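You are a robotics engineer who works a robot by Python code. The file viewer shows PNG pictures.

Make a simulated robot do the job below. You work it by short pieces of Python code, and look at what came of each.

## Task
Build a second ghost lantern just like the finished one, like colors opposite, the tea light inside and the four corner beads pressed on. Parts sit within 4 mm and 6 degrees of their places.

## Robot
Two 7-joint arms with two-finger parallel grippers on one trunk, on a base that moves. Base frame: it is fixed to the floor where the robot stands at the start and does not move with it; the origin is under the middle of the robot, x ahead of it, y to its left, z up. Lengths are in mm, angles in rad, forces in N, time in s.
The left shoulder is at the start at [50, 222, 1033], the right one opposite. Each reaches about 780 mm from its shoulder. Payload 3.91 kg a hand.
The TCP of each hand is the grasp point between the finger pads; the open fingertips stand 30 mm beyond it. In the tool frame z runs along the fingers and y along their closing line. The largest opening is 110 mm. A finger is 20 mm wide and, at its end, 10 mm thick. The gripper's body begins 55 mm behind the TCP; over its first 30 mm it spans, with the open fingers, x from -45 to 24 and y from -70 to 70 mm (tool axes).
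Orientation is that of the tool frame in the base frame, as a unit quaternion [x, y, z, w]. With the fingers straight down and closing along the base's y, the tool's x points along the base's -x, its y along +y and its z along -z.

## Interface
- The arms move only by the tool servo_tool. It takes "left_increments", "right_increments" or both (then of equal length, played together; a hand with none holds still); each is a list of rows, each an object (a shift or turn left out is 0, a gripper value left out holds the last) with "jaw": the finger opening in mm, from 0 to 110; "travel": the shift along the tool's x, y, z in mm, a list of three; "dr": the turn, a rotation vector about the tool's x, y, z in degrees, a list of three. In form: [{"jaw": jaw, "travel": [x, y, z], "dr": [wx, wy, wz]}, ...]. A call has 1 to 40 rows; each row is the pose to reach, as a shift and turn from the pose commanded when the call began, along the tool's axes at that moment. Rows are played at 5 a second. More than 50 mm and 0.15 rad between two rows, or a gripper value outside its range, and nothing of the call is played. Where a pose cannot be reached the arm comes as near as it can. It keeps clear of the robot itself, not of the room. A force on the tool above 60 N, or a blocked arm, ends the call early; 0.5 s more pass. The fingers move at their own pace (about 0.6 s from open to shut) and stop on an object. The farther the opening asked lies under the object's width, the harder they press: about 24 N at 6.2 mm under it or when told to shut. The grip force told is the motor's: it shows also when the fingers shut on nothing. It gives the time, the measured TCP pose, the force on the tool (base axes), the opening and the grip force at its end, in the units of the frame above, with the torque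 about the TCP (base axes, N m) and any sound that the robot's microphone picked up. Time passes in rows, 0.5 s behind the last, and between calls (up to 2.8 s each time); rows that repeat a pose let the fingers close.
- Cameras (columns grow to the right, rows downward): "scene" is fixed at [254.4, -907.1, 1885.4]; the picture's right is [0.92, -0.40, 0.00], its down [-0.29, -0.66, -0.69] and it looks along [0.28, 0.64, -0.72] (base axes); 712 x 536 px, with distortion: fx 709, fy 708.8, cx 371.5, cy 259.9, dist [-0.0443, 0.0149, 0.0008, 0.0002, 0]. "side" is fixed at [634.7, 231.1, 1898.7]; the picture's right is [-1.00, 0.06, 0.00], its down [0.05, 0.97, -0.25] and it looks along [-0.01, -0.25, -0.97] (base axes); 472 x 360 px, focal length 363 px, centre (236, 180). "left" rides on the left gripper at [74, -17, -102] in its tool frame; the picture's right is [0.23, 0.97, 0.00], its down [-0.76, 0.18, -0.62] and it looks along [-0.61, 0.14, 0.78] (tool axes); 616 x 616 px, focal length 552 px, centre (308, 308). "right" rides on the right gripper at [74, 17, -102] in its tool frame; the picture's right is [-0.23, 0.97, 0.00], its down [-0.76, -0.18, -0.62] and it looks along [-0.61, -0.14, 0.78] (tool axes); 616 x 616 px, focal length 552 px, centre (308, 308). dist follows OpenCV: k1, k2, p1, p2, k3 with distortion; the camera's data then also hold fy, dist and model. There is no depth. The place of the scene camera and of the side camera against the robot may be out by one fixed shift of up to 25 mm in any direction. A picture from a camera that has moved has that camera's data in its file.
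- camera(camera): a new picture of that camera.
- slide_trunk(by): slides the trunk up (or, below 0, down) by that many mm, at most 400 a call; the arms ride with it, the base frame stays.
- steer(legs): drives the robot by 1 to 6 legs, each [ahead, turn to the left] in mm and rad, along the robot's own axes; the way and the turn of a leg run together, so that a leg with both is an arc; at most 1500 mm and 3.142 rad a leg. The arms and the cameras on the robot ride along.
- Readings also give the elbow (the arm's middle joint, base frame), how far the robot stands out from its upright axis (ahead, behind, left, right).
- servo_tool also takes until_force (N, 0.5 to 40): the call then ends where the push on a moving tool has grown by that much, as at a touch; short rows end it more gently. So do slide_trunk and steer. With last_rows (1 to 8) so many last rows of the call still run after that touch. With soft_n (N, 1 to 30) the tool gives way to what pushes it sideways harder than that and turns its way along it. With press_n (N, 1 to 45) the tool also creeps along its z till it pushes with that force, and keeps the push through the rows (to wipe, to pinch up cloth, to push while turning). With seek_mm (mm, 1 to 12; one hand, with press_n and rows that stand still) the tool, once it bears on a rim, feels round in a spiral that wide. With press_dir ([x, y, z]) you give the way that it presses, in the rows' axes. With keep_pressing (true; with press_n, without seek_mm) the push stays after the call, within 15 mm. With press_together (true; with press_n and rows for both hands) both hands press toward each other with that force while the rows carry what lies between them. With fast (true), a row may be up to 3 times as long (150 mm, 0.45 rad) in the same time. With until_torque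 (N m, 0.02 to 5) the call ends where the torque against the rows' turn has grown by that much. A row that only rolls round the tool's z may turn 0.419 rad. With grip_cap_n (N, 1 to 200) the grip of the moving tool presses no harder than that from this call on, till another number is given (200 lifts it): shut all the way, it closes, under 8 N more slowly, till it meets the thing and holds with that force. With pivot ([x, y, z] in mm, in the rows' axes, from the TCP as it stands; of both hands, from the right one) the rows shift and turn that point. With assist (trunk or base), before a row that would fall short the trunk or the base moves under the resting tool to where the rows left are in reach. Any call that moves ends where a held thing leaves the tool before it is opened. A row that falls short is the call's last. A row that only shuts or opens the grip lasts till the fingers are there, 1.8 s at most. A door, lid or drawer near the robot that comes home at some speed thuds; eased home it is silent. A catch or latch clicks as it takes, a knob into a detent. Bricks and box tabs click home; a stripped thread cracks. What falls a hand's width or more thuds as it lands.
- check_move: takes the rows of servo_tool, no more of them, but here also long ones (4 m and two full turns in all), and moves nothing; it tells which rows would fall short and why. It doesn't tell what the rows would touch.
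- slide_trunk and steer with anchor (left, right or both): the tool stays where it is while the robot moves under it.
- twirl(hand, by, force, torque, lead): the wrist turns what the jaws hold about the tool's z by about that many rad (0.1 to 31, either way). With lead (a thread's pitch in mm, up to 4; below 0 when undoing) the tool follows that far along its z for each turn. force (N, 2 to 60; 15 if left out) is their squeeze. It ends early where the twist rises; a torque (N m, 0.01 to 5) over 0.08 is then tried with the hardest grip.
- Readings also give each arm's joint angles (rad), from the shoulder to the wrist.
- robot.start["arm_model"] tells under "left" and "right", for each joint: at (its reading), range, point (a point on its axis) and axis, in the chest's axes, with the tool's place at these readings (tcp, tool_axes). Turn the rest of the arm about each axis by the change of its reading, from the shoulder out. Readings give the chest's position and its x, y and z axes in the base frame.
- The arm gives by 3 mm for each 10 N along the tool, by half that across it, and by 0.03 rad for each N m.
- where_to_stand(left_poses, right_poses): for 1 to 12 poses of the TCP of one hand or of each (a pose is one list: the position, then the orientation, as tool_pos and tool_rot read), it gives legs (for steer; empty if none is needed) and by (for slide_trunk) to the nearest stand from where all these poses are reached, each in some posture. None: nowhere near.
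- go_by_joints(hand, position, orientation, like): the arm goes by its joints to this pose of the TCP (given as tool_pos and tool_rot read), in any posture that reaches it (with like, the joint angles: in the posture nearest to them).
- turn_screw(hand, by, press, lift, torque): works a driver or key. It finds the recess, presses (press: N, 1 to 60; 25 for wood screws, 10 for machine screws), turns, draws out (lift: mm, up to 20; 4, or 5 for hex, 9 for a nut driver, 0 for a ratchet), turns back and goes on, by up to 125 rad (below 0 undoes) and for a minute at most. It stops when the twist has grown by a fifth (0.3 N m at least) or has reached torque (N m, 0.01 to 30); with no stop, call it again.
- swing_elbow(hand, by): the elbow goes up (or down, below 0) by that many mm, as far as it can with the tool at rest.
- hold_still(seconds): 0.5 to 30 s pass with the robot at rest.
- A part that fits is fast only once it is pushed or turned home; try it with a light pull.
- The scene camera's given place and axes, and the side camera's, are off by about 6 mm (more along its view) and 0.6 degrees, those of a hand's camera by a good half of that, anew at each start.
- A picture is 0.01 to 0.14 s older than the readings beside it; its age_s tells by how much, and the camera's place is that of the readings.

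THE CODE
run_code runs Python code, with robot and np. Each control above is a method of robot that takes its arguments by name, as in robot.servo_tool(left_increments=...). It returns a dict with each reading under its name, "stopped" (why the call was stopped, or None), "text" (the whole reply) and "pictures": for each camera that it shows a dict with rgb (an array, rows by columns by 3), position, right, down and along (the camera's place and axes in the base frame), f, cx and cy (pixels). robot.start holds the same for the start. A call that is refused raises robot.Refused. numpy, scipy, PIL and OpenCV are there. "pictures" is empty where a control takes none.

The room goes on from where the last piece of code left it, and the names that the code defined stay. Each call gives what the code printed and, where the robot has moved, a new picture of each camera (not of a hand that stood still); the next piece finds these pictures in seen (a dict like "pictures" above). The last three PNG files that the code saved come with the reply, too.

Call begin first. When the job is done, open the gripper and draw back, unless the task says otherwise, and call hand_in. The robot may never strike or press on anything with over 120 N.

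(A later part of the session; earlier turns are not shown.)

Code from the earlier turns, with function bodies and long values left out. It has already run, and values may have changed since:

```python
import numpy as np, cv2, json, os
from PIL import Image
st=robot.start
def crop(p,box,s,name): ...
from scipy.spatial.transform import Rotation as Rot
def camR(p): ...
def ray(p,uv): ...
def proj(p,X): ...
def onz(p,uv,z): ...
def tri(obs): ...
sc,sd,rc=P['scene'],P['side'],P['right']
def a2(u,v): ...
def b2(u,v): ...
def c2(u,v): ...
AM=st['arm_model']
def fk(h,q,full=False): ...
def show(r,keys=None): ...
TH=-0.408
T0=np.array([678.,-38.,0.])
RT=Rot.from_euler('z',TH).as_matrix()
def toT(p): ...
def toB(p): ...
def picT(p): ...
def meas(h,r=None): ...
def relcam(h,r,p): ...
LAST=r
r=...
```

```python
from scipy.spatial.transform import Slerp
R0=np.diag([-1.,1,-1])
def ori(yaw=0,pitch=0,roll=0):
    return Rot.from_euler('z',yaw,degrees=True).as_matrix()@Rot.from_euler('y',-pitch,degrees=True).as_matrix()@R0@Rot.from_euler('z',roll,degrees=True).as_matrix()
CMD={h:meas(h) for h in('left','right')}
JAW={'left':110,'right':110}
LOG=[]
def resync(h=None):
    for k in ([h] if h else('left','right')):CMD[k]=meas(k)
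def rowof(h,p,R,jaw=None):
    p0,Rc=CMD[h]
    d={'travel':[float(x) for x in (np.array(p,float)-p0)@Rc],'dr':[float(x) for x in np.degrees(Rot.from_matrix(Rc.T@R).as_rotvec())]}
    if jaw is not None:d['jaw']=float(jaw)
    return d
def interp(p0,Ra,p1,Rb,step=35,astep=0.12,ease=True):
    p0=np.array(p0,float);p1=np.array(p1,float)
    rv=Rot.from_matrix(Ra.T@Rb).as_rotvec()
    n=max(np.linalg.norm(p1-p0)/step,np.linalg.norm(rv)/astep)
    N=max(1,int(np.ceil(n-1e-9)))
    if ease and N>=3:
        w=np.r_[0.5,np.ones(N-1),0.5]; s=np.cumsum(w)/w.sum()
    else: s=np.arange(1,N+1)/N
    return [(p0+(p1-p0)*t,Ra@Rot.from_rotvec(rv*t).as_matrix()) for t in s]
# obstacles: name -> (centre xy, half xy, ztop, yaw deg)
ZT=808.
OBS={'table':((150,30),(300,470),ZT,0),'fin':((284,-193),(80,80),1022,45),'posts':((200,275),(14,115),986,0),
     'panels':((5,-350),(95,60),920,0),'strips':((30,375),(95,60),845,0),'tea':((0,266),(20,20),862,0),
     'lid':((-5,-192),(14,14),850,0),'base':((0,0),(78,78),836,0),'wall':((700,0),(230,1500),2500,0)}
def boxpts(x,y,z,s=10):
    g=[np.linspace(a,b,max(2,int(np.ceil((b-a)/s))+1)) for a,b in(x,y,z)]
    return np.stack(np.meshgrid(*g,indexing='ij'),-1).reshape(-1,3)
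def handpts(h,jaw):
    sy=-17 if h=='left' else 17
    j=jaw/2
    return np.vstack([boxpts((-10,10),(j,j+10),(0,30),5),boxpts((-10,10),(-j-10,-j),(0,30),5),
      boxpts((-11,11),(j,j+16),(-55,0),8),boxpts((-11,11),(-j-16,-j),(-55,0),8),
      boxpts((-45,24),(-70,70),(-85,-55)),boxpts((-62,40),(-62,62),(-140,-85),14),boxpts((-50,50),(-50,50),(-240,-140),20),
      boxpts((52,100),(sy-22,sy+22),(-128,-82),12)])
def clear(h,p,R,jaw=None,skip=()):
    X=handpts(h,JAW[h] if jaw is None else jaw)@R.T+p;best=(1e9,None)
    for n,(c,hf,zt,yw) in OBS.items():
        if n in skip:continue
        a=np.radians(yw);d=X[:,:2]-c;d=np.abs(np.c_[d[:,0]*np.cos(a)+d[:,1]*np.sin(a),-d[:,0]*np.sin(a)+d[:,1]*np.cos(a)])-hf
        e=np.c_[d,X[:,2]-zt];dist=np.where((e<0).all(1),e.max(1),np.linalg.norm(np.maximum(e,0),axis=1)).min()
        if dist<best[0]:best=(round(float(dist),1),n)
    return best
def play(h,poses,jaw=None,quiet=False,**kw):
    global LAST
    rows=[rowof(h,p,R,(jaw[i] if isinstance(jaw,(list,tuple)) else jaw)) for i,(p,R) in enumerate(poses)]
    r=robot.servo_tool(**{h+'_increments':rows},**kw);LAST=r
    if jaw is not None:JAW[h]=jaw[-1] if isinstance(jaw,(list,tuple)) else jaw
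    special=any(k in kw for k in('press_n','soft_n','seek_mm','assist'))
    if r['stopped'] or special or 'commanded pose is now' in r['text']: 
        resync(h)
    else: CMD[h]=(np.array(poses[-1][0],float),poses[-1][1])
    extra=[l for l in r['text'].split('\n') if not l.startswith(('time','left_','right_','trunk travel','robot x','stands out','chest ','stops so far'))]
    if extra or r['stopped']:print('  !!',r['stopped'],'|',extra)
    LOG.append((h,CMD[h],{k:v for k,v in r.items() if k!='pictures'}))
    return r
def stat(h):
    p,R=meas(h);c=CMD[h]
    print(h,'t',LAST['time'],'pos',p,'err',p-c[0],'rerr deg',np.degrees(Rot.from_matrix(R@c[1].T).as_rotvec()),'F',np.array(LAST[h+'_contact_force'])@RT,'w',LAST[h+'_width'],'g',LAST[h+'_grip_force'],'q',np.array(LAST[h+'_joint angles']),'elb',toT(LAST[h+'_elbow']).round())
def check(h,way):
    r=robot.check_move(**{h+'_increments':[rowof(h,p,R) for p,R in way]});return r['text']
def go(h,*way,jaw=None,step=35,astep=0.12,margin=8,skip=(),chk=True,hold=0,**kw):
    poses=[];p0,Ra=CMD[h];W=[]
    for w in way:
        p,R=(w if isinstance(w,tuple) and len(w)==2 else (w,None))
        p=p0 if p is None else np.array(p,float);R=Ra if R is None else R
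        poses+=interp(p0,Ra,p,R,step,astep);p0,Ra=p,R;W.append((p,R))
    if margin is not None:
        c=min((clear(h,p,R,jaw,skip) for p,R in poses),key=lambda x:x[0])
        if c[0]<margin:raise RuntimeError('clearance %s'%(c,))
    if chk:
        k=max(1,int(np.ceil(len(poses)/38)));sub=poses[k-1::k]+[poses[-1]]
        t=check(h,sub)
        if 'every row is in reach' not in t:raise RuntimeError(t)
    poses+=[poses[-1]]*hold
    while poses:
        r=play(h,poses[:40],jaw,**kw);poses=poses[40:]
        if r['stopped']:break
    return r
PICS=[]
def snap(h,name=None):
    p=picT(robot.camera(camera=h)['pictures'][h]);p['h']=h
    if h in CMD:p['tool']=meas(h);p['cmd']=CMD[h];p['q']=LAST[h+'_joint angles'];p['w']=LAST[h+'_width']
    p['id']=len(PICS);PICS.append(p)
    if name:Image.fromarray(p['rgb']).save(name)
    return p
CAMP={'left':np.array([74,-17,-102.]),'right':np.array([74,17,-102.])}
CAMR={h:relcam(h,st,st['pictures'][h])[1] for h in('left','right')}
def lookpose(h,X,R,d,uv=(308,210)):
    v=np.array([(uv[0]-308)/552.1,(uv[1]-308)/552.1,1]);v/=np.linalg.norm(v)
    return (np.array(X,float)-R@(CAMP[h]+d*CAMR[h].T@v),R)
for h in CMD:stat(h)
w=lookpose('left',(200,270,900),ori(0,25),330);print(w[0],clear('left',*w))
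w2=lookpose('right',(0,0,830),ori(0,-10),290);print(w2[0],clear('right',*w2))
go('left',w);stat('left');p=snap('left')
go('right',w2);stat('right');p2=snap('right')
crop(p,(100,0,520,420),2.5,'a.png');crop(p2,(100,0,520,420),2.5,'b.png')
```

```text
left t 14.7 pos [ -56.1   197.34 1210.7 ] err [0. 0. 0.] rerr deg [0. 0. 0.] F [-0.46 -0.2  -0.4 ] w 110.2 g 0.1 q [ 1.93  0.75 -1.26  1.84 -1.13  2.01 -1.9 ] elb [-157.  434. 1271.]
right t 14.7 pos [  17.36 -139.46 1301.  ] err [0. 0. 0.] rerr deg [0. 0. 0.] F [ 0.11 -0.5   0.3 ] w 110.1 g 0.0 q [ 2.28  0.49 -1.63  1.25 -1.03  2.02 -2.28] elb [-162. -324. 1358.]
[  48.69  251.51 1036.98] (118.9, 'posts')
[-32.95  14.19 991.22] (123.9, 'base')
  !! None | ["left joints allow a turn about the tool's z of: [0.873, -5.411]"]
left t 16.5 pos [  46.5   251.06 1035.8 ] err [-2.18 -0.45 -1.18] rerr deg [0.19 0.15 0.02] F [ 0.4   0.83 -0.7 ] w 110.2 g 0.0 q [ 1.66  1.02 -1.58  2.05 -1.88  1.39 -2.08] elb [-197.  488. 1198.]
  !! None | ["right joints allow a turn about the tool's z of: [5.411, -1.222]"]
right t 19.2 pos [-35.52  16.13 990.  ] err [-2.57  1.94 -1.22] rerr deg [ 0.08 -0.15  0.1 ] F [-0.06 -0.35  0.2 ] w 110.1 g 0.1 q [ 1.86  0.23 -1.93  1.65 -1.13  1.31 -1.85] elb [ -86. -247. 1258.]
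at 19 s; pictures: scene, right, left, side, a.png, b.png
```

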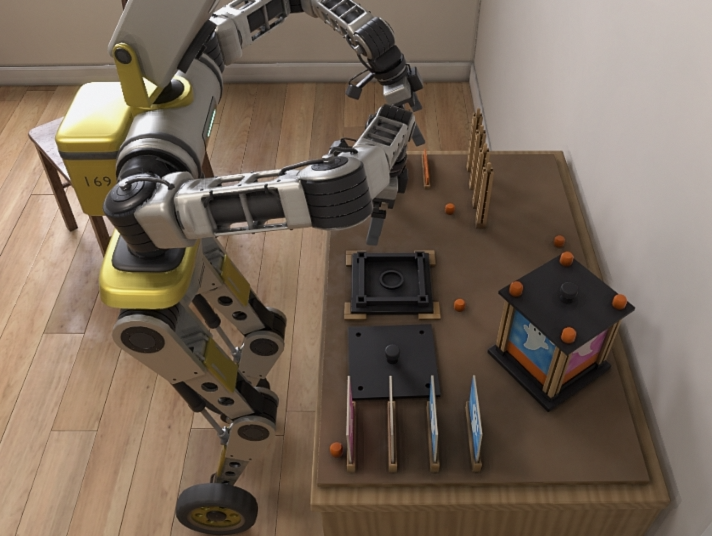

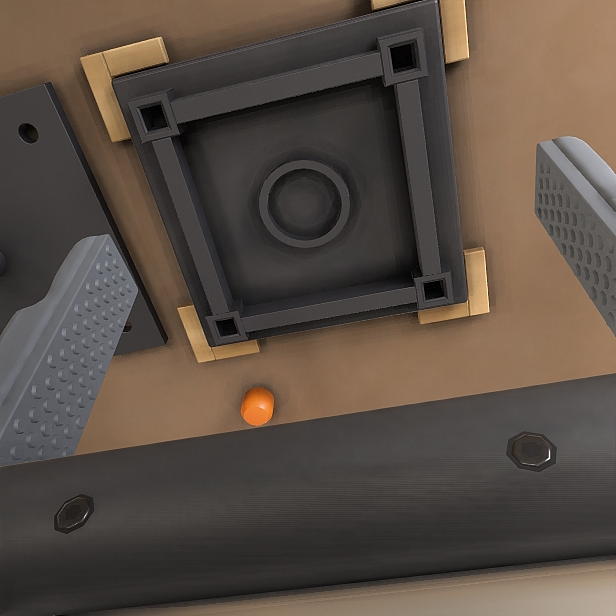

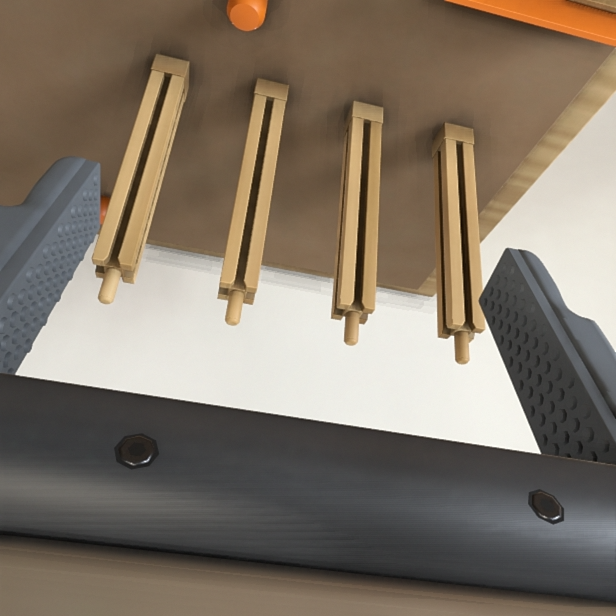

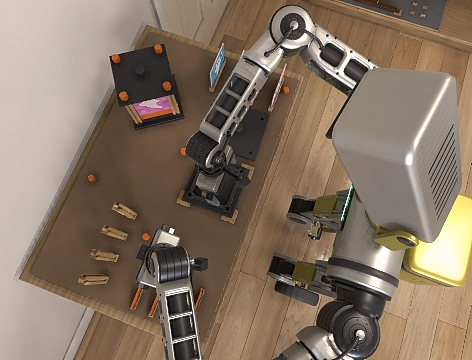

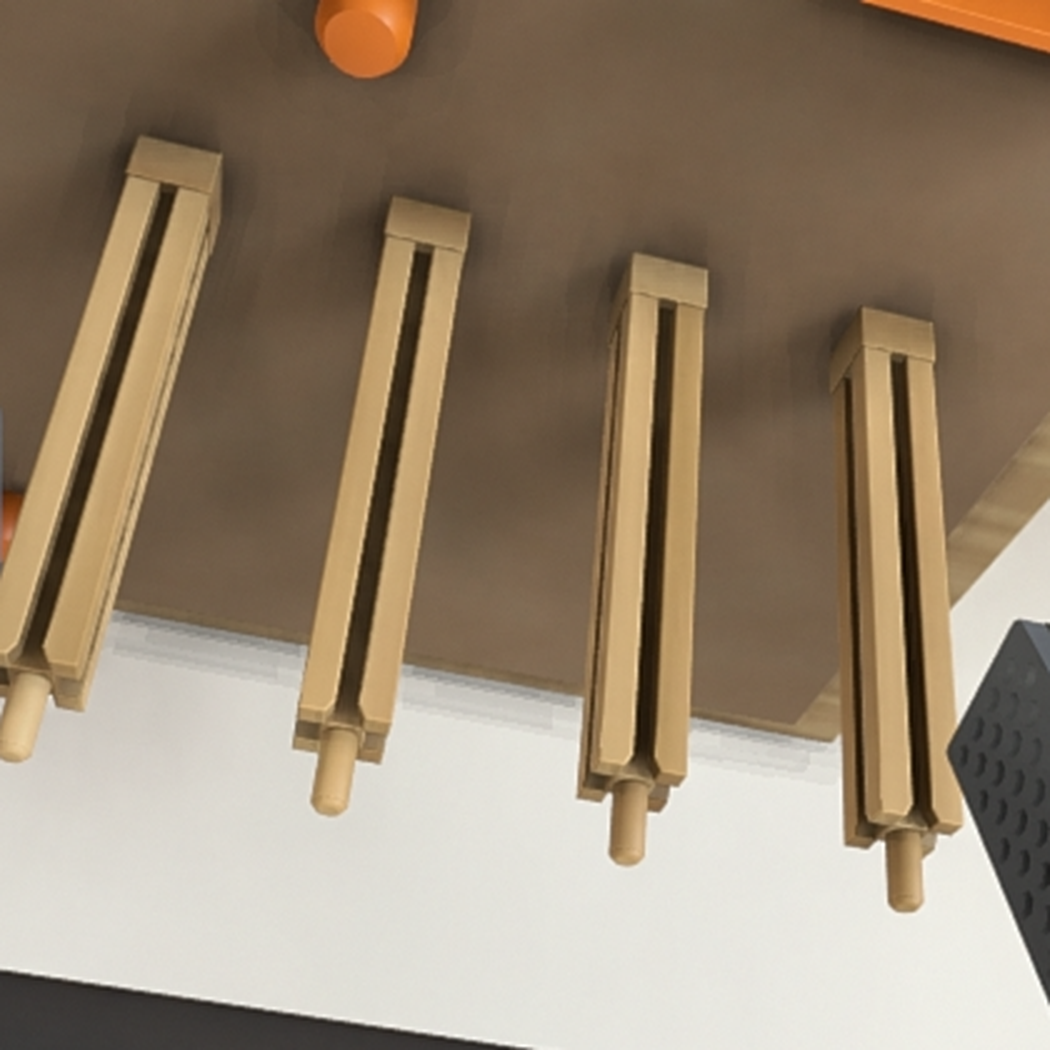

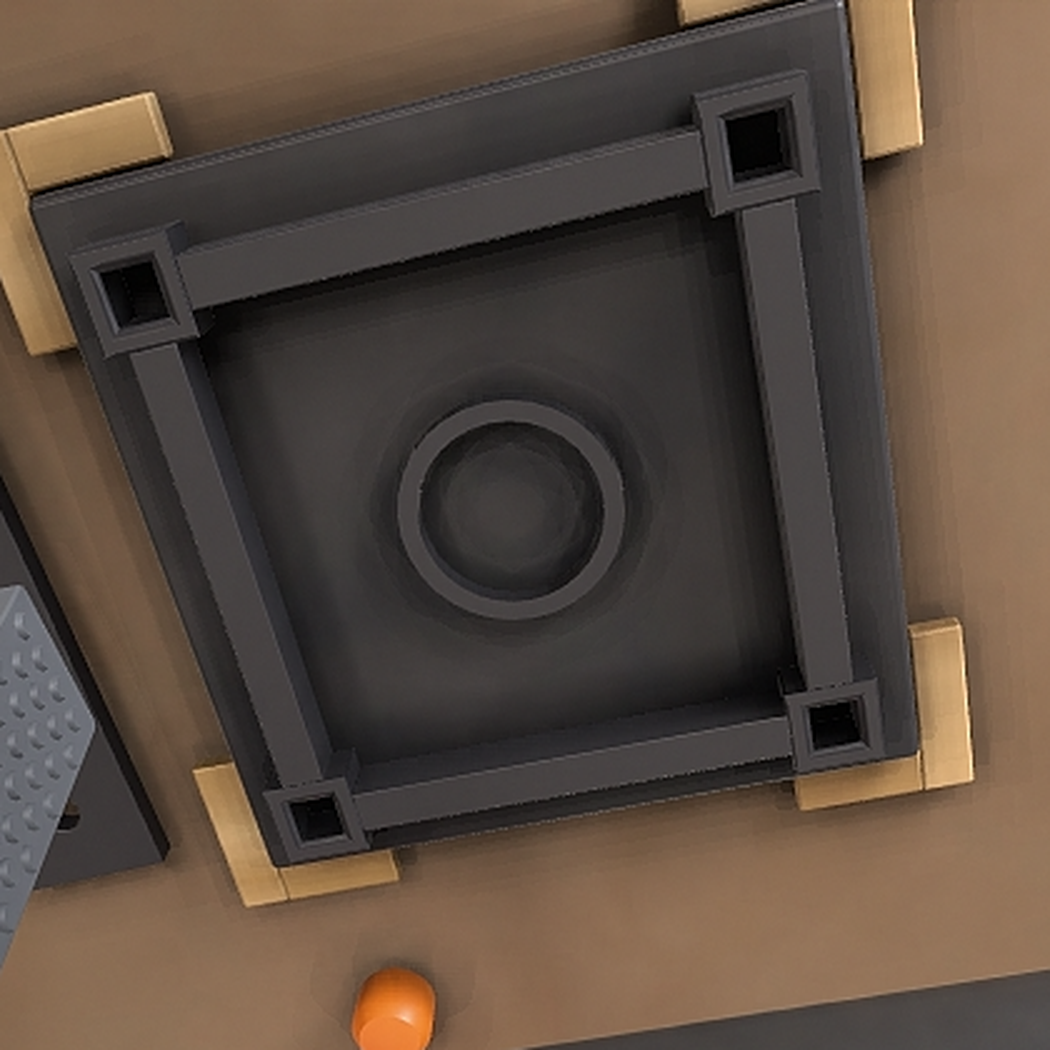

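```python
def play(h,poses,jaw=None,quiet=False,**kw):
    global LAST
    rows=[rowof(h,p,R,(jaw[i] if isinstance(jaw,(list,tuple)) else jaw)) for i,(p,R) in enumerate(poses)]
    r=robot.servo_tool(**{h+'_increments':rows},**kw);LAST=r
    if jaw is not None:JAW[h]=jaw[-1] if isinstance(jaw,(list,tuple)) else jaw
    special=any(k in kw for k in('press_n','soft_n','seek_mm','assist'))
    if r['stopped'] or special or 'commanded pose is now' in r['text']: 
        resync(h)
    else: CMD[h]=(np.array(poses[-1][0],float),poses[-1][1])
    extra=[l for l in r['text'].split('\n') if not l.startswith(('time','left_','right_','trunk travel','robot x','stands out','chest ','stops so far','left joints allow','right joints allow'))]
    if extra or r['stopped']:print('  !!',r['stopped'],'|',extra)
    LOG.append((h,CMD[h],{k:v for k,v in r.items() if k!='pictures'}))
    return r
def cropr(p,box,s,name):
    im=Image.fromarray(p['rgb']).crop(box)
    im=im.resize((int(im.width*s),int(im.height*s)),Image.LANCZOS).rotate(180)
    im.save(name)
w=lookpose('left',(20,360,830),ori(20,5),230);print(w[0],clear('left',*w))
w2=lookpose('right',(240,-190,900),ori(-20,35),330);print(w2[0],clear('right',*w2))
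go('left',w);stat('left');p=snap('left')
go('right',((0,-60,1050),None),w2);stat('right');p2=snap('right')
cropr(p,(50,0,570,420),2.2,'a.png');cropr(p2,(50,0,570,420),2.2,'b.png')
```

```text
[-16.27 338.57 926.95] (34.2, 'tea')
[  84.07 -113.56 1008.89] (83.9, 'fin')
left t 20.8 pos [-16.09 336.65 927.2 ] err [ 0.18 -1.92  0.25] rerr deg [-0.02 -0.18  0.16] F [-0.22  0.01 -0.1 ] w 110.2 g 0.2 q [ 1.46  1.21 -1.67  1.97 -1.76  1.37 -2.  ] elb [-246.  515. 1165.]
right t 23.9 pos [  81.8  -112.37 1009.8 ] err [-2.27  1.2   0.91] rerr deg [ 0.22 -0.17  0.13] F [-0.13  0.05 -1.  ] w 110.1 g 0.0 q [ 2.04  0.45 -2.19  1.91 -1.93  1.19 -1.25] elb [-118. -314. 1297.]
at 24 s; pictures: scene, right, left, side, a.png, b.png
```

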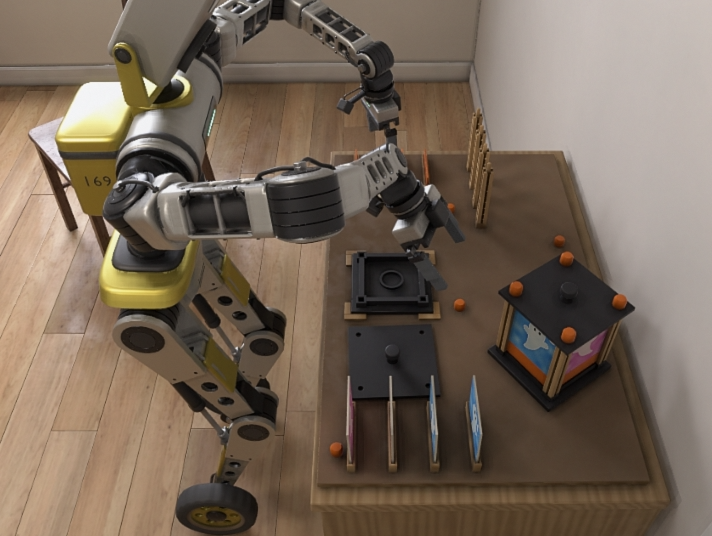

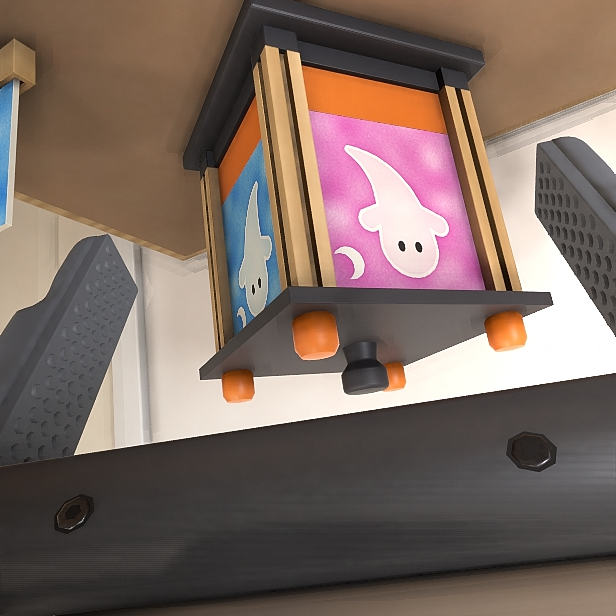

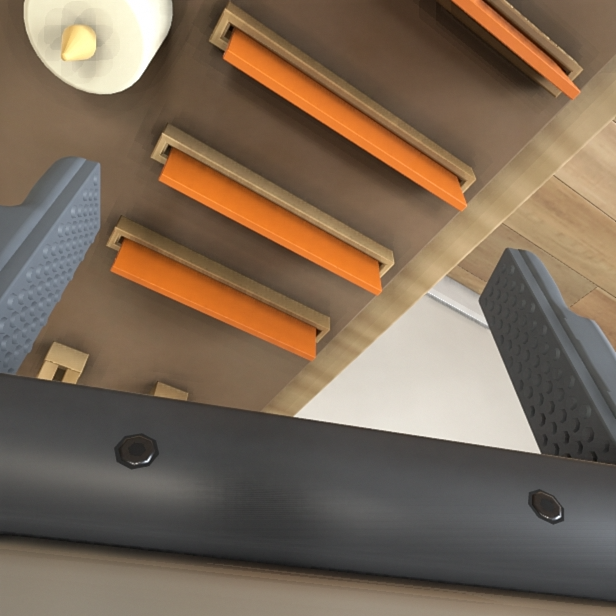

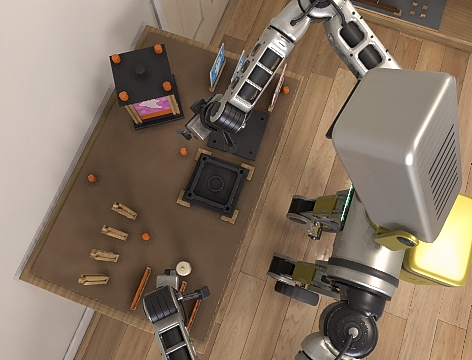

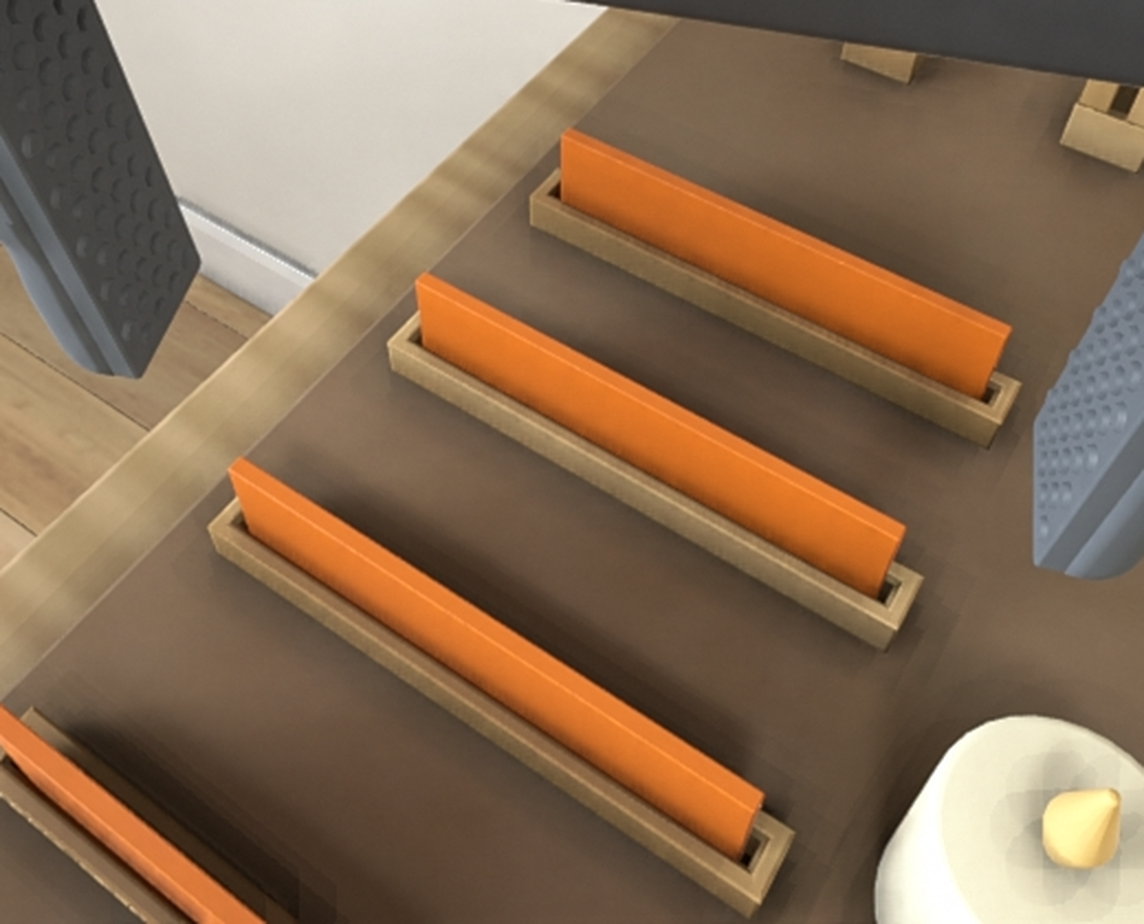

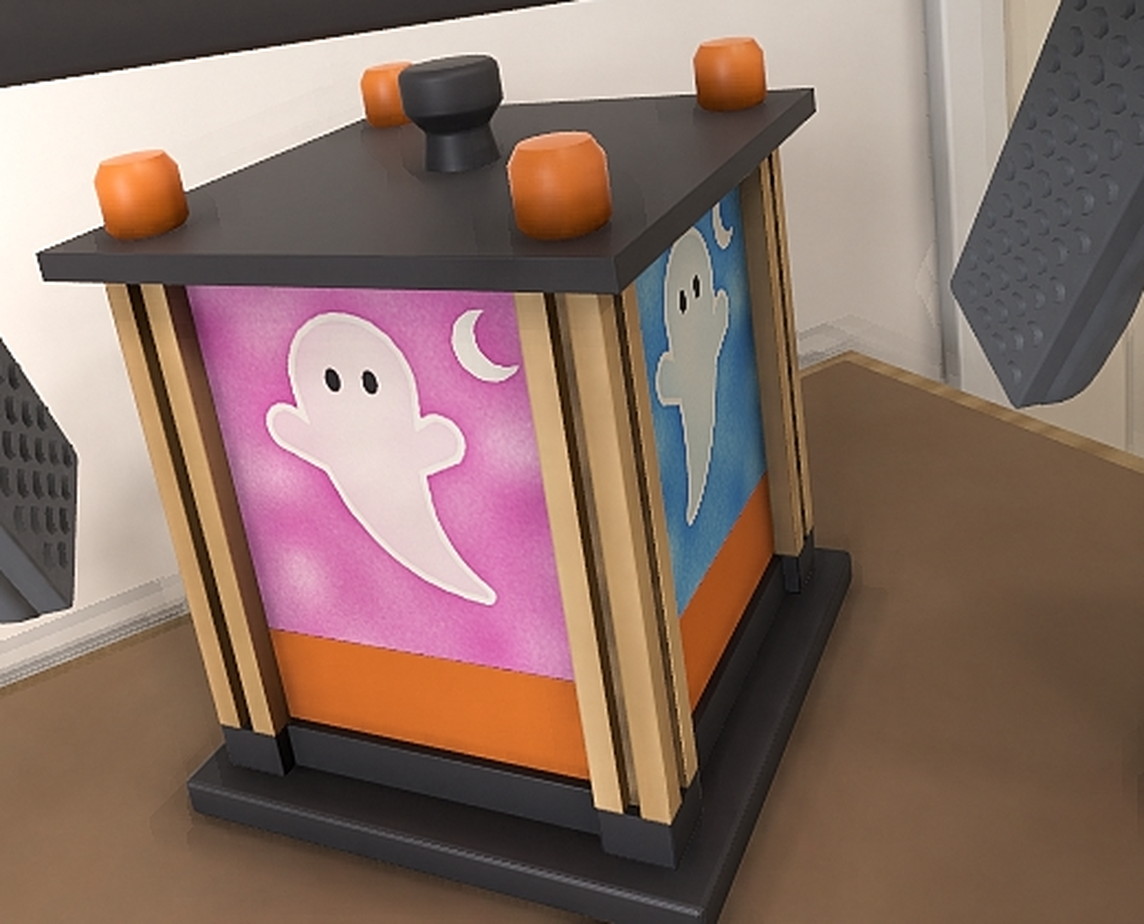

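```python
go('left',((-60,330,1080),ori(20,0)))
calR=[]
go('right',((0,-60,1050),ori(0,0)))
for yaw,pit,d,uv in [(30,0,310,(320,195)),(0,10,290,(320,200)),(-45,-15,320,(320,200)),(-90,-10,300,(320,195)),(-90,5,300,(320,200)),(-135,-10,330,(320,200)),(-180,-15,300,(320,200))]:
    w=lookpose('right',(0,0,830),ori(yaw,pit),d,uv)
    try:
        go('right',w,hold=1);stat('right');calR.append(snap('right'))
    except RuntimeError as e:print(yaw,pit,w[0],e)
def mosaic(ims,name,n=3,s=1):
    ims=[i['rgb'] if isinstance(i,dict) else np.array(i) for i in ims]
    while len(ims)%n:ims.append(np.zeros_like(ims[0]))
    M=np.vstack([np.hstack(ims[i:i+n]) for i in range(0,len(ims),n)])
    Image.fromarray(M).resize((int(M.shape[1]*s),int(M.shape[0]*s)),Image.LANCZOS).save(name)
mosaic([p['rgb'][:420] for p in calR],'a.png',3,0.8)
```

```text
right t 29.2 pos [ -60.57  -22.69 1005.7 ] err [-0.85  2.23  1.35] rerr deg [-0.31 -0.15  0.03] F [ 0.63  0.05 -0.1 ] w 110.1 g 0.2 q [ 1.94  0.39 -1.92  1.97 -1.32  1.26 -2.18] elb [-102. -293. 1278.]
right t 31.0 pos [-86.35   5.71 972.8 ] err [-2.8  -1.44 -0.23] rerr deg [ 0.11 -0.17 -0.02] F [0.25 0.43 0.1 ] w 110.1 g 0.1 q [ 1.96  0.23 -2.01  2.1  -1.58  1.13 -1.32] elb [ -96. -251. 1288.]
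right t 33.2 pos [  -8.93   21.41 1025.1 ] err [-0.53 -0.62  0.92] rerr deg [-0.04  0.14 -0.24] F [ 0.88  0.49 -0.5 ] w 110.1 g 0.0 q [ 1.86  0.31 -1.87  1.59 -1.04  1.27 -1.21] elb [ -94. -274. 1261.]
right t 35.5 pos [   3.95   29.92 1003.5 ] err [-3.51 -0.16  0.21] rerr deg [-0.17  0.11  0.22] F [-0.26  0.1  -0.1 ] w 110.1 g 0.0 q [ 1.99  0.23 -2.06  1.66 -1.09  1.02 -0.36] elb [ -97. -252. 1292.]
right t 36.6 pos [  8.24  77.21 987.1 ] err [ 0.27  1.15 -1.11] rerr deg [-0.06  0.05  0.34] F [-0.25  0.33 -0.9 ] w 110.1 g 0.0 q [ 1.96 -0.1  -2.09  1.36 -1.06  1.24 -0.32] elb [ -92. -152. 1287.]
right t 38.8 pos [  35.24   23.08 1032.4 ] err [-1.37  1.28  1.31] rerr deg [-0.09  0.02  0.25] F [ 0.36 -0.83  1.2 ] w 110.1 g 0.0 q [ 2.14  0.17 -2.17  1.62 -1.04  0.96  0.38] elb [-115. -235. 1330.]
right t 40.8 pos [  16.1    -7.75 1004.4 ] err [-1.27  0.23 -0.29] rerr deg [-0.2   0.05  0.07] F [-0.13 -0.71  0.4 ] w 110.1 g 0.0 q [ 2.22  0.14 -2.29  1.83 -1.28  0.88  1.44] elb [-127. -227. 1350.]
at 41 s; pictures: scene, right, left, side, a.png
```

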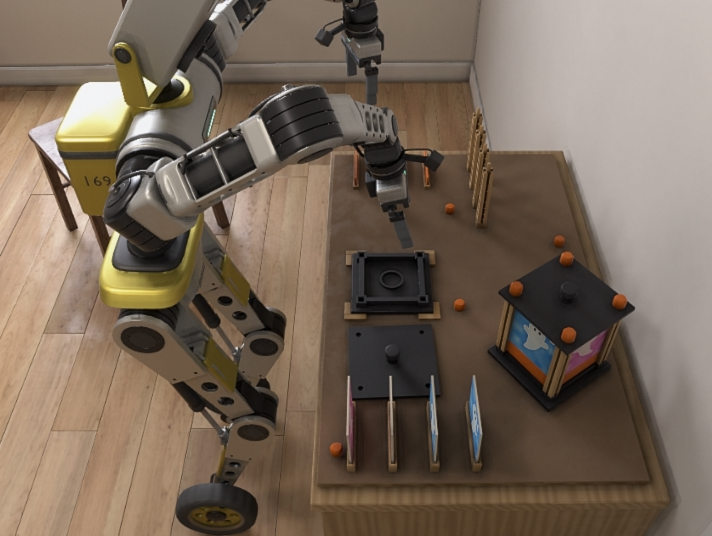

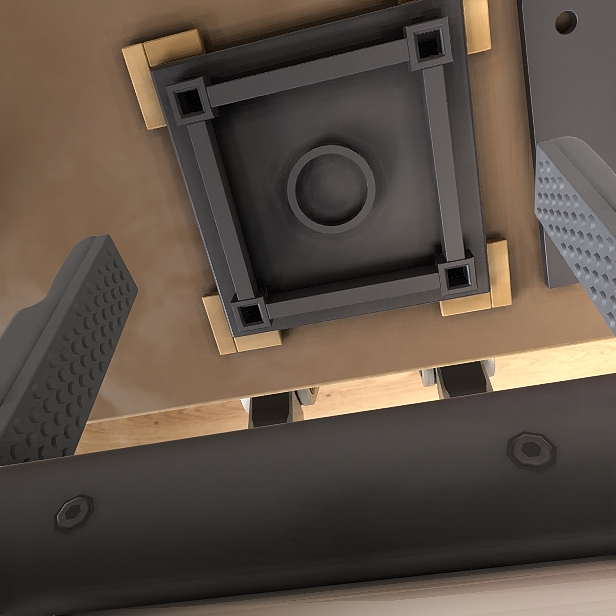

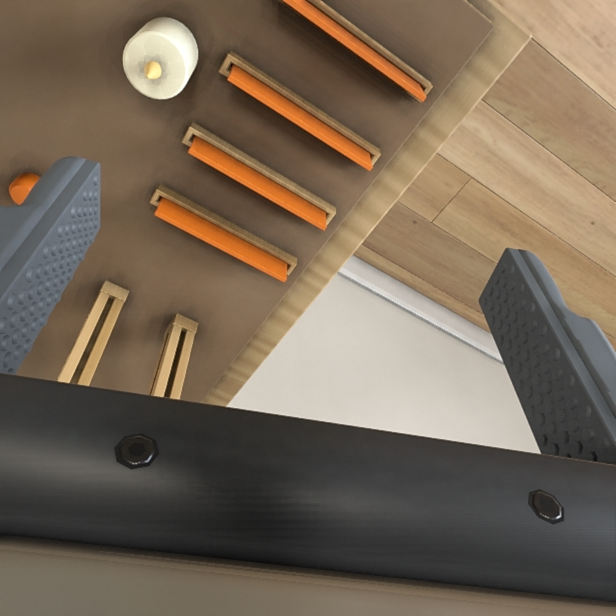

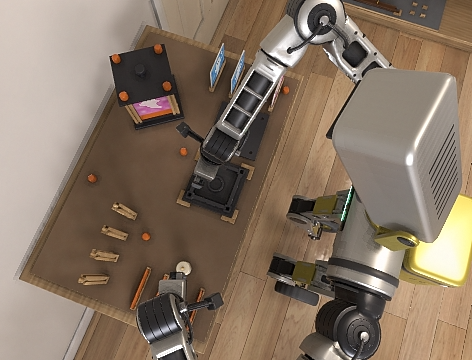

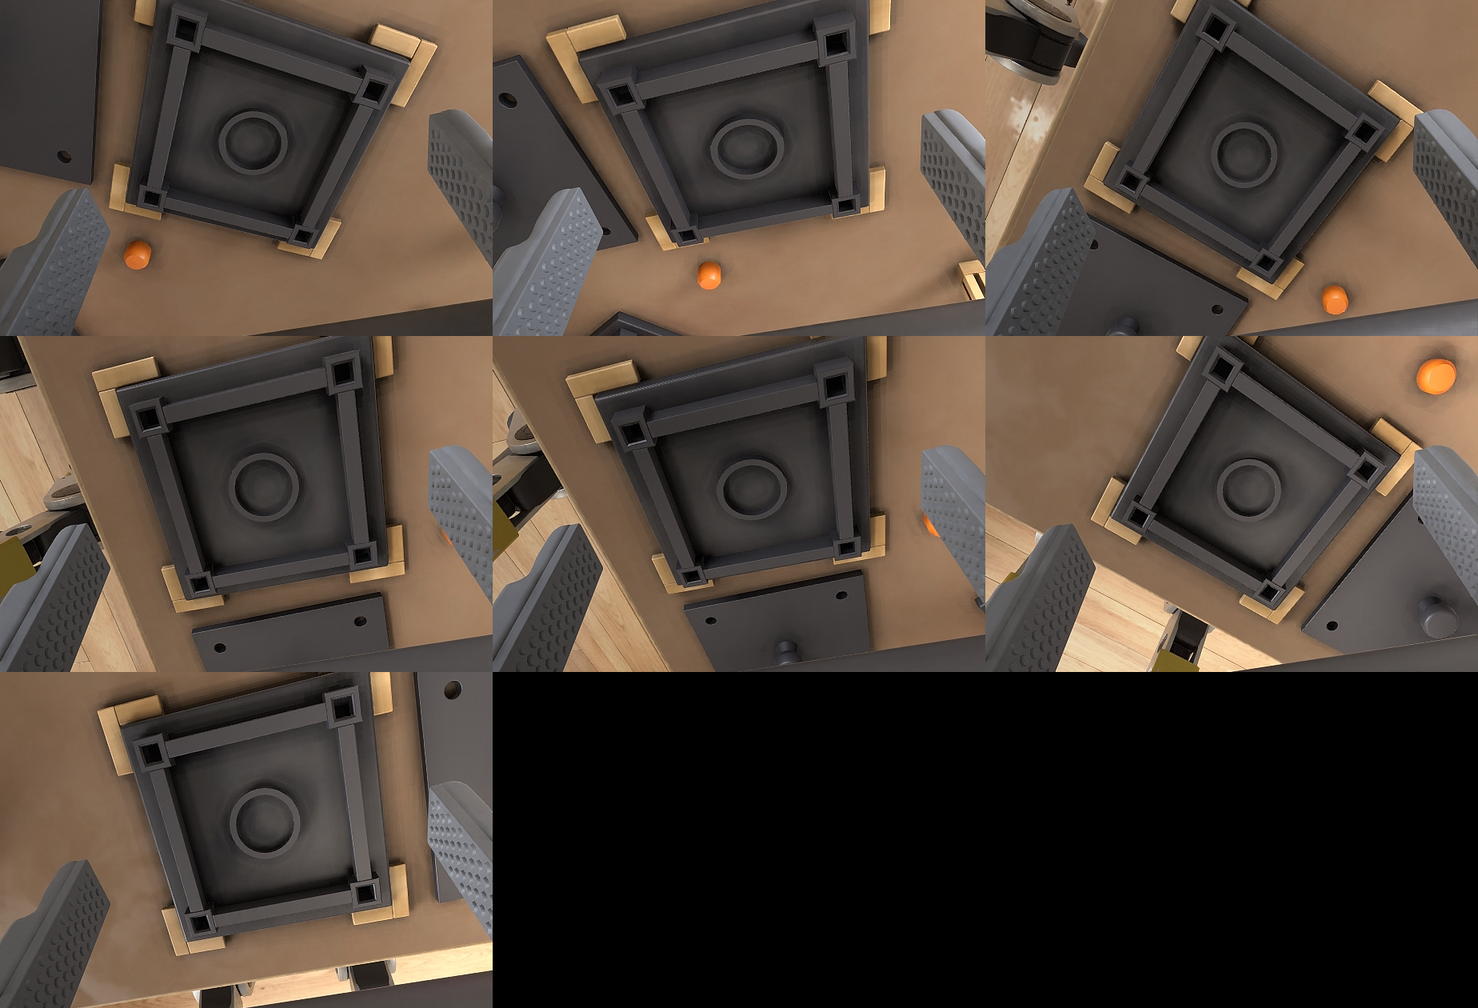

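```python
panR=[]
for X,yaw,pit,d in [((10,-350,870),-150,0,330),((10,-350,870),-90,-5,330),((10,-350,870),-30,5,330)]:
    w=lookpose('right',X,ori(yaw,pit),d,(320,200))
    try:
        go('right',((CMD['right'][0][0],CMD['right'][0][1],1050),None),w,hold=1);stat('right');panR.append(snap('right'))
    except RuntimeError as e:print(yaw,pit,w[0],e)
go('right',((-60,-330,1080),ori(-30,0)))
calL=[]
for yaw,pit,d,uv in [(-30,0,310,(290,195)),(0,10,290,(290,200)),(0,-10,300,(290,200)),(45,-15,320,(290,200)),(90,-10,300,(290,195)),(90,5,300,(290,200)),(135,-10,330,(290,200)),(180,-15,300,(290,200))]:
    w=lookpose('left',(0,0,830),ori(yaw,pit),d,uv)
    try:
        go('left',w,hold=1);stat('left');calL.append(snap('left'))
    except RuntimeError as e:print(yaw,pit,w[0],e)
mosaic([p['rgb'][:420] for p in calL],'a.png',3,0.8)
mosaic([p['rgb'][:420][::-1,::-1] for p in panR],'b.png',2,1.2)
```

```text
right t 43.9 pos [  79.34 -319.66 1060.8 ] err [-1.35  1.62 -0.07] rerr deg [ 0.1  -0.2   0.26] F [0.41 0.07 0.  ] w 110.1 g 0.1 q [ 2.09  0.89 -2.15  1.42 -1.23  1.47 -0.1 ] elb [-191. -418. 1271.]
right t 46.5 pos [  18.6  -290.79 1065.5 ] err [-1.87  0.55 -1.23] rerr deg [-0.04 -0.4   0.42] F [-0.12 -0.49 -0.3 ] w 110.1 g 0.0 q [ 2.12  1.07 -2.04  1.73 -1.25  1.5  -0.98] elb [-230. -452. 1255.]
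right t 49.0 pos [ -64.94 -294.11 1054.7 ] err [-0.56  0.86  1.15] rerr deg [-0.18 -0.1   0.34] F [-0.22  0.01 -0.6 ] w 110.1 g 0.1 q [ 2.2   1.31 -2.03  2.16 -1.44  1.59 -1.81] elb [-290. -485. 1224.]
left t 52.4 pos [ -57.91   26.61 1004.6 ] err [ 1.02 -1.58  0.45] rerr deg [ 0.01  0.11 -0.11] F [0.04 0.67 0.7 ] w 110.2 g 0.1 q [ 1.62  0.3  -1.57  1.86 -1.51  1.57 -2.11] elb [ -82.  315. 1197.]
left t 54.1 pos [-83.91  -2.72 974.  ] err [0.49 1.41 1.31] rerr deg [ 0.07  0.06 -0.  ] F [ 0.34 -0.29  0.2 ] w 110.2 g 0.1 q [ 1.6   0.19 -1.66  1.98 -1.75  1.52 -1.35] elb [ -75.  280. 1183.]
left t 55.3 pos [ -34.22   -4.01 1002.9 ] err [-0.75  0.84  0.42] rerr deg [-0.01  0.2  -0.14] F [ 0.14  0.17 -0.4 ] w 110.2 g 0.1 q [ 1.57  0.17 -1.54  1.56 -1.4   1.64 -1.75] elb [ -77.  277. 1179.]
left t 57.2 pos [ -11.26  -19.57 1024.8 ] err [0.21 0.82 0.57] rerr deg [ 0.03  0.26 -0.03] F [ 0.13 -0.05  0.5 ] w 110.2 g 0.1 q [ 1.58  0.2  -1.49  1.49 -1.33  1.53 -1.06] elb [ -75.  287. 1183.]
left t 59.0 pos [   4.21  -31.41 1001.7 ] err [-0.13 -0.38 -1.56] rerr deg [0.25 0.22 0.  ] F [-0.11  0.5  -0.2 ] w 110.2 g 0.1 q [ 1.61  0.18 -1.59  1.55 -1.49  1.4  -0.21] elb [ -76.  277. 1188.]
left t 60.3 pos [  6.4  -76.55 987.7 ] err [ 1.55  0.42 -0.24] rerr deg [-0.04  0.03  0.03] F [ 0.61 -0.39 -0.6 ] w 110.2 g 0.0 q [ 1.64 -0.14 -1.68  1.2  -1.48  1.57 -0.23] elb [ -79.  182. 1198.]
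left t 62.4 pos [  35.5   -24.42 1031.7 ] err [0.6  0.54 0.65] rerr deg [0.01 0.12 0.06] F [-0.35  0.06 -0.4 ] w 110.2 g 0.0 q [ 1.71  0.16 -1.62  1.49 -1.52  1.4   0.55] elb [ -75.  273. 1222.]
left t 64.5 pos [  18.42    5.02 1004.4 ] err [ 0.12  0.17 -0.34] rerr deg [ 0.08 -0.12 -0.  ] F [0.37 0.16 0.4 ] w 110.2 g 0.2 q [ 1.72  0.21 -1.72  1.71 -1.7   1.42  1.51] elb [ -79.  288. 1224.]
at 65 s; pictures: scene, right, left, side, a.png, b.png
```

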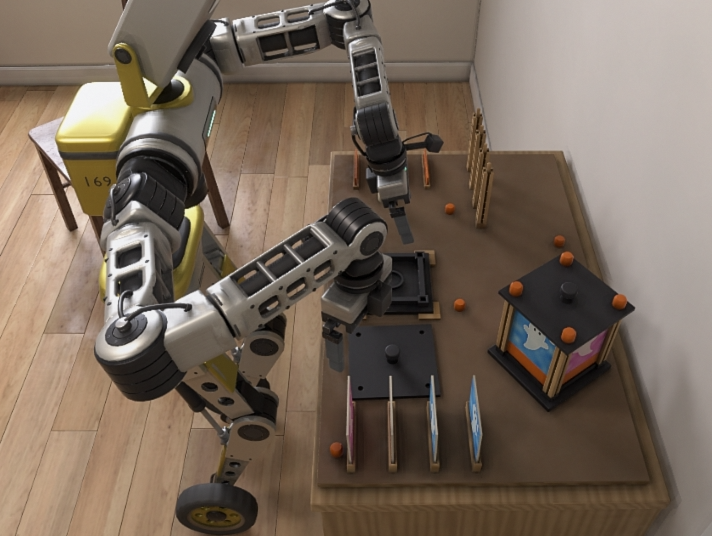

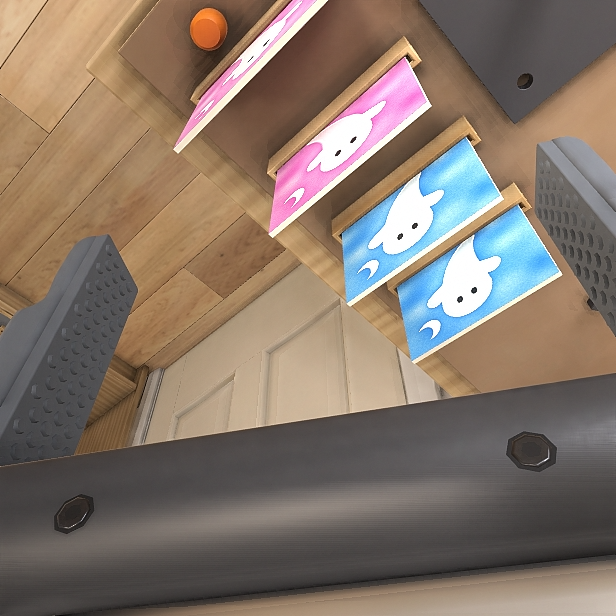

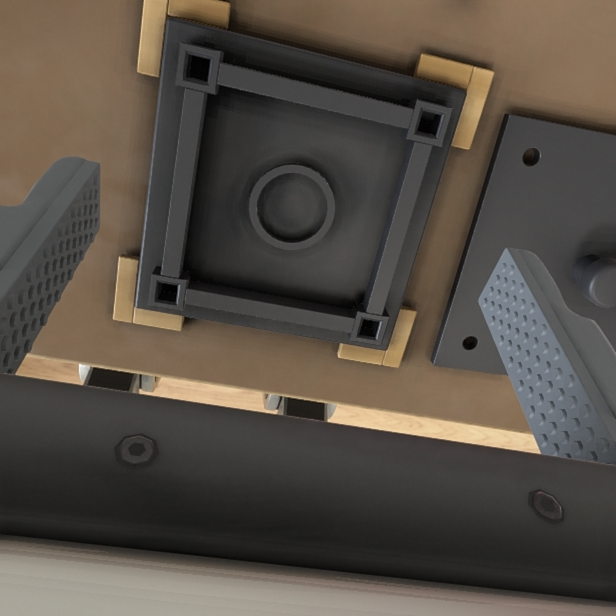

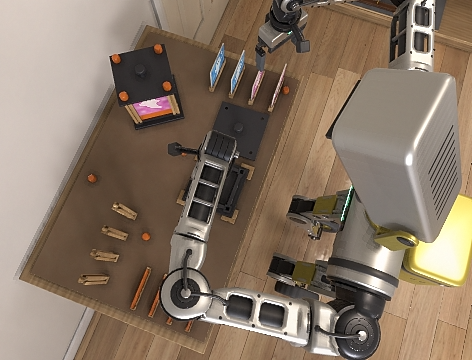

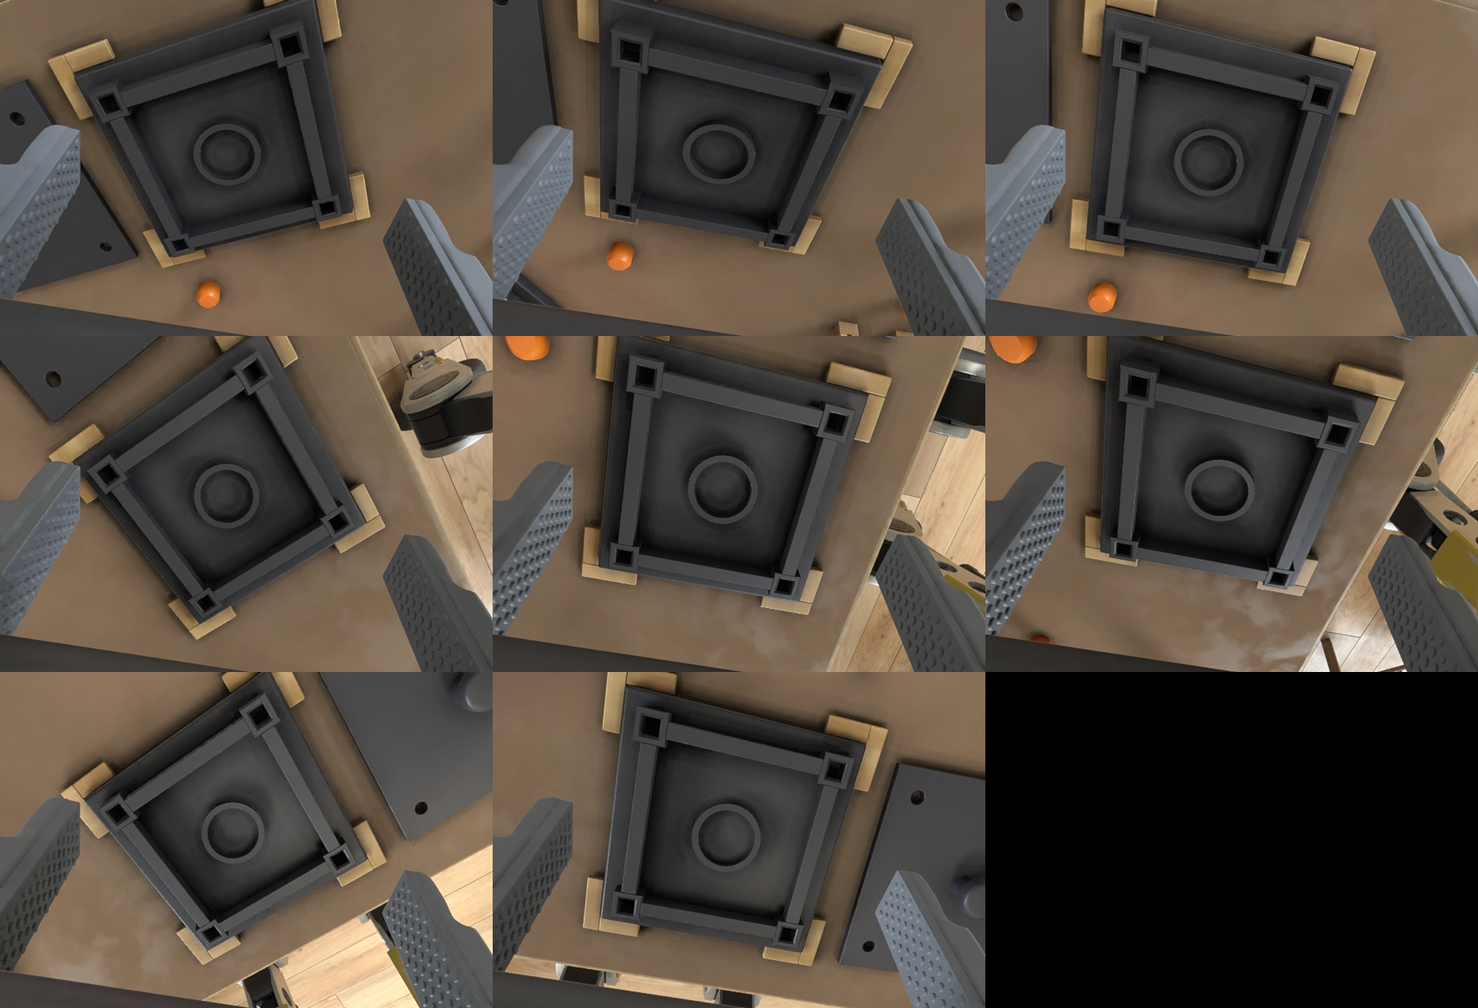

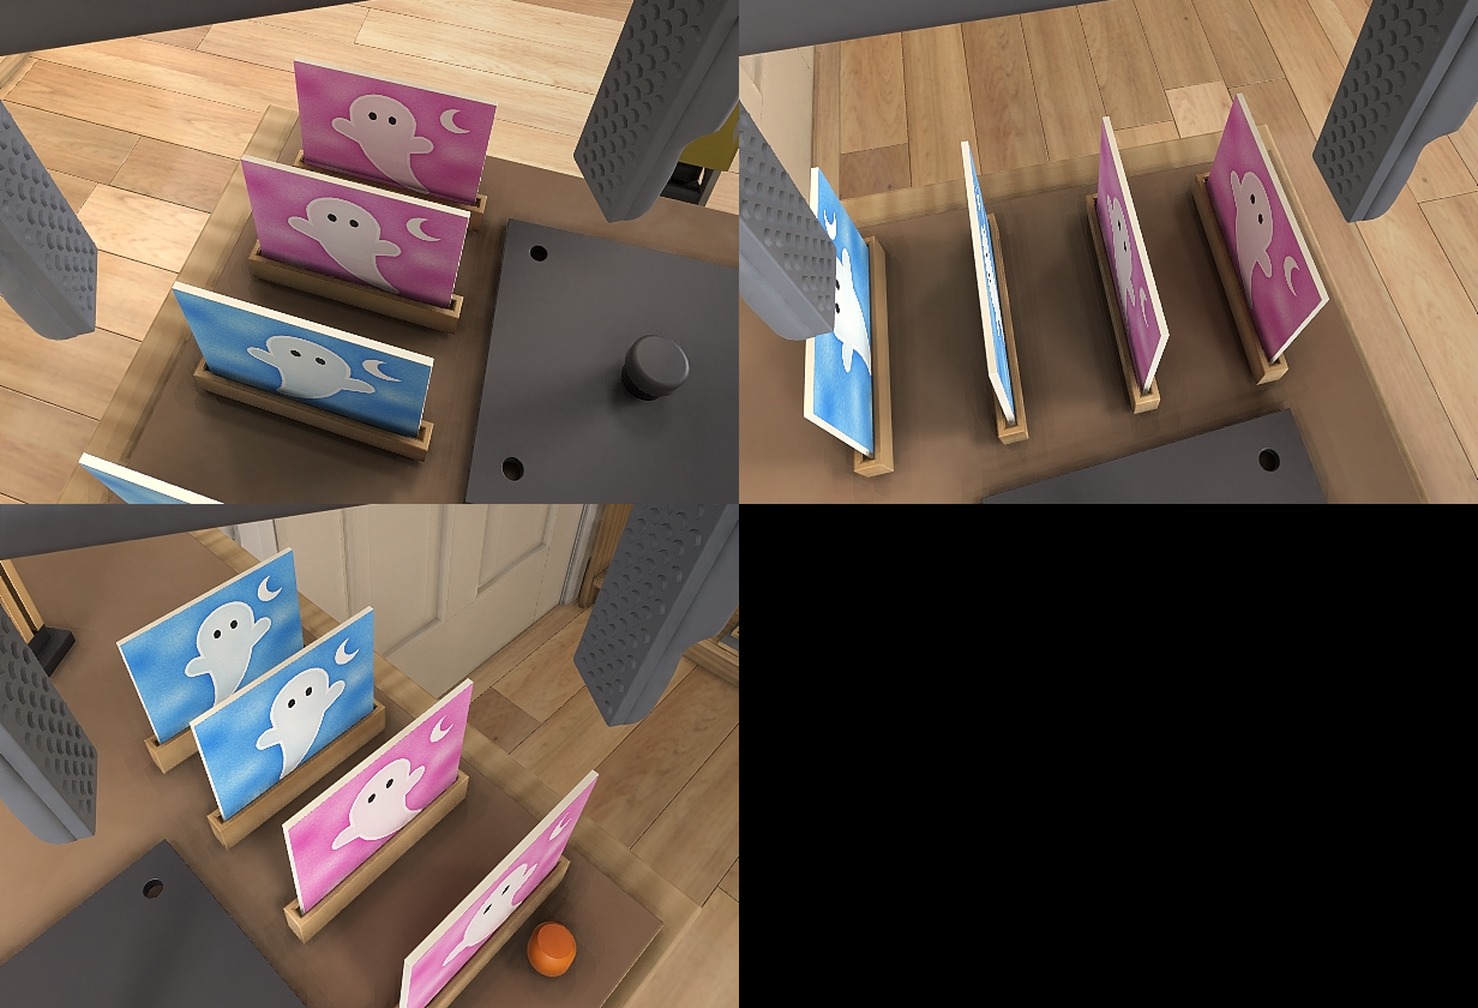

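```python
from scipy.ndimage import map_coordinates,gaussian_filter
from scipy.optimize import least_squares
def rect(p,o,ex,ey,w,hh,s):
    # plane picture: centre o, picture right = ex, picture up = ey, half sizes w,hh mm, s px/mm
    xs=(np.arange(int(2*w*s))+0.5)/s-w;ys=hh-(np.arange(int(2*hh*s))+0.5)/s
    X=np.array(o,float)+xs[None,:,None]*np.array(ex,float)+ys[:,None,None]*np.array(ey,float)
    uv=proj(p,X.reshape(-1,3)).reshape(len(ys),len(xs),2).astype(np.float32)-PO
    return cv2.remap(p['rgb'],uv[...,0],uv[...,1],cv2.INTER_CUBIC)
PO=np.float32(0.5)   # pixel-centre convention: continuous coords, pixel i covers [i,i+1)
def top(p,c,w,s,hh=None): return rect(p,c,(0,-1,0),(1,0,0),w,hh or w,s)
def gain(im,g): return np.clip(im.astype(float)*g,0,255).astype(np.uint8)
mosaic([gain(top(p,(0,0,832),90,4),2) for p in (calR[3],calR[6],calL[2],calL[4])],'a.png',2)
```

```text
at 65 s; pictures: a.png
```

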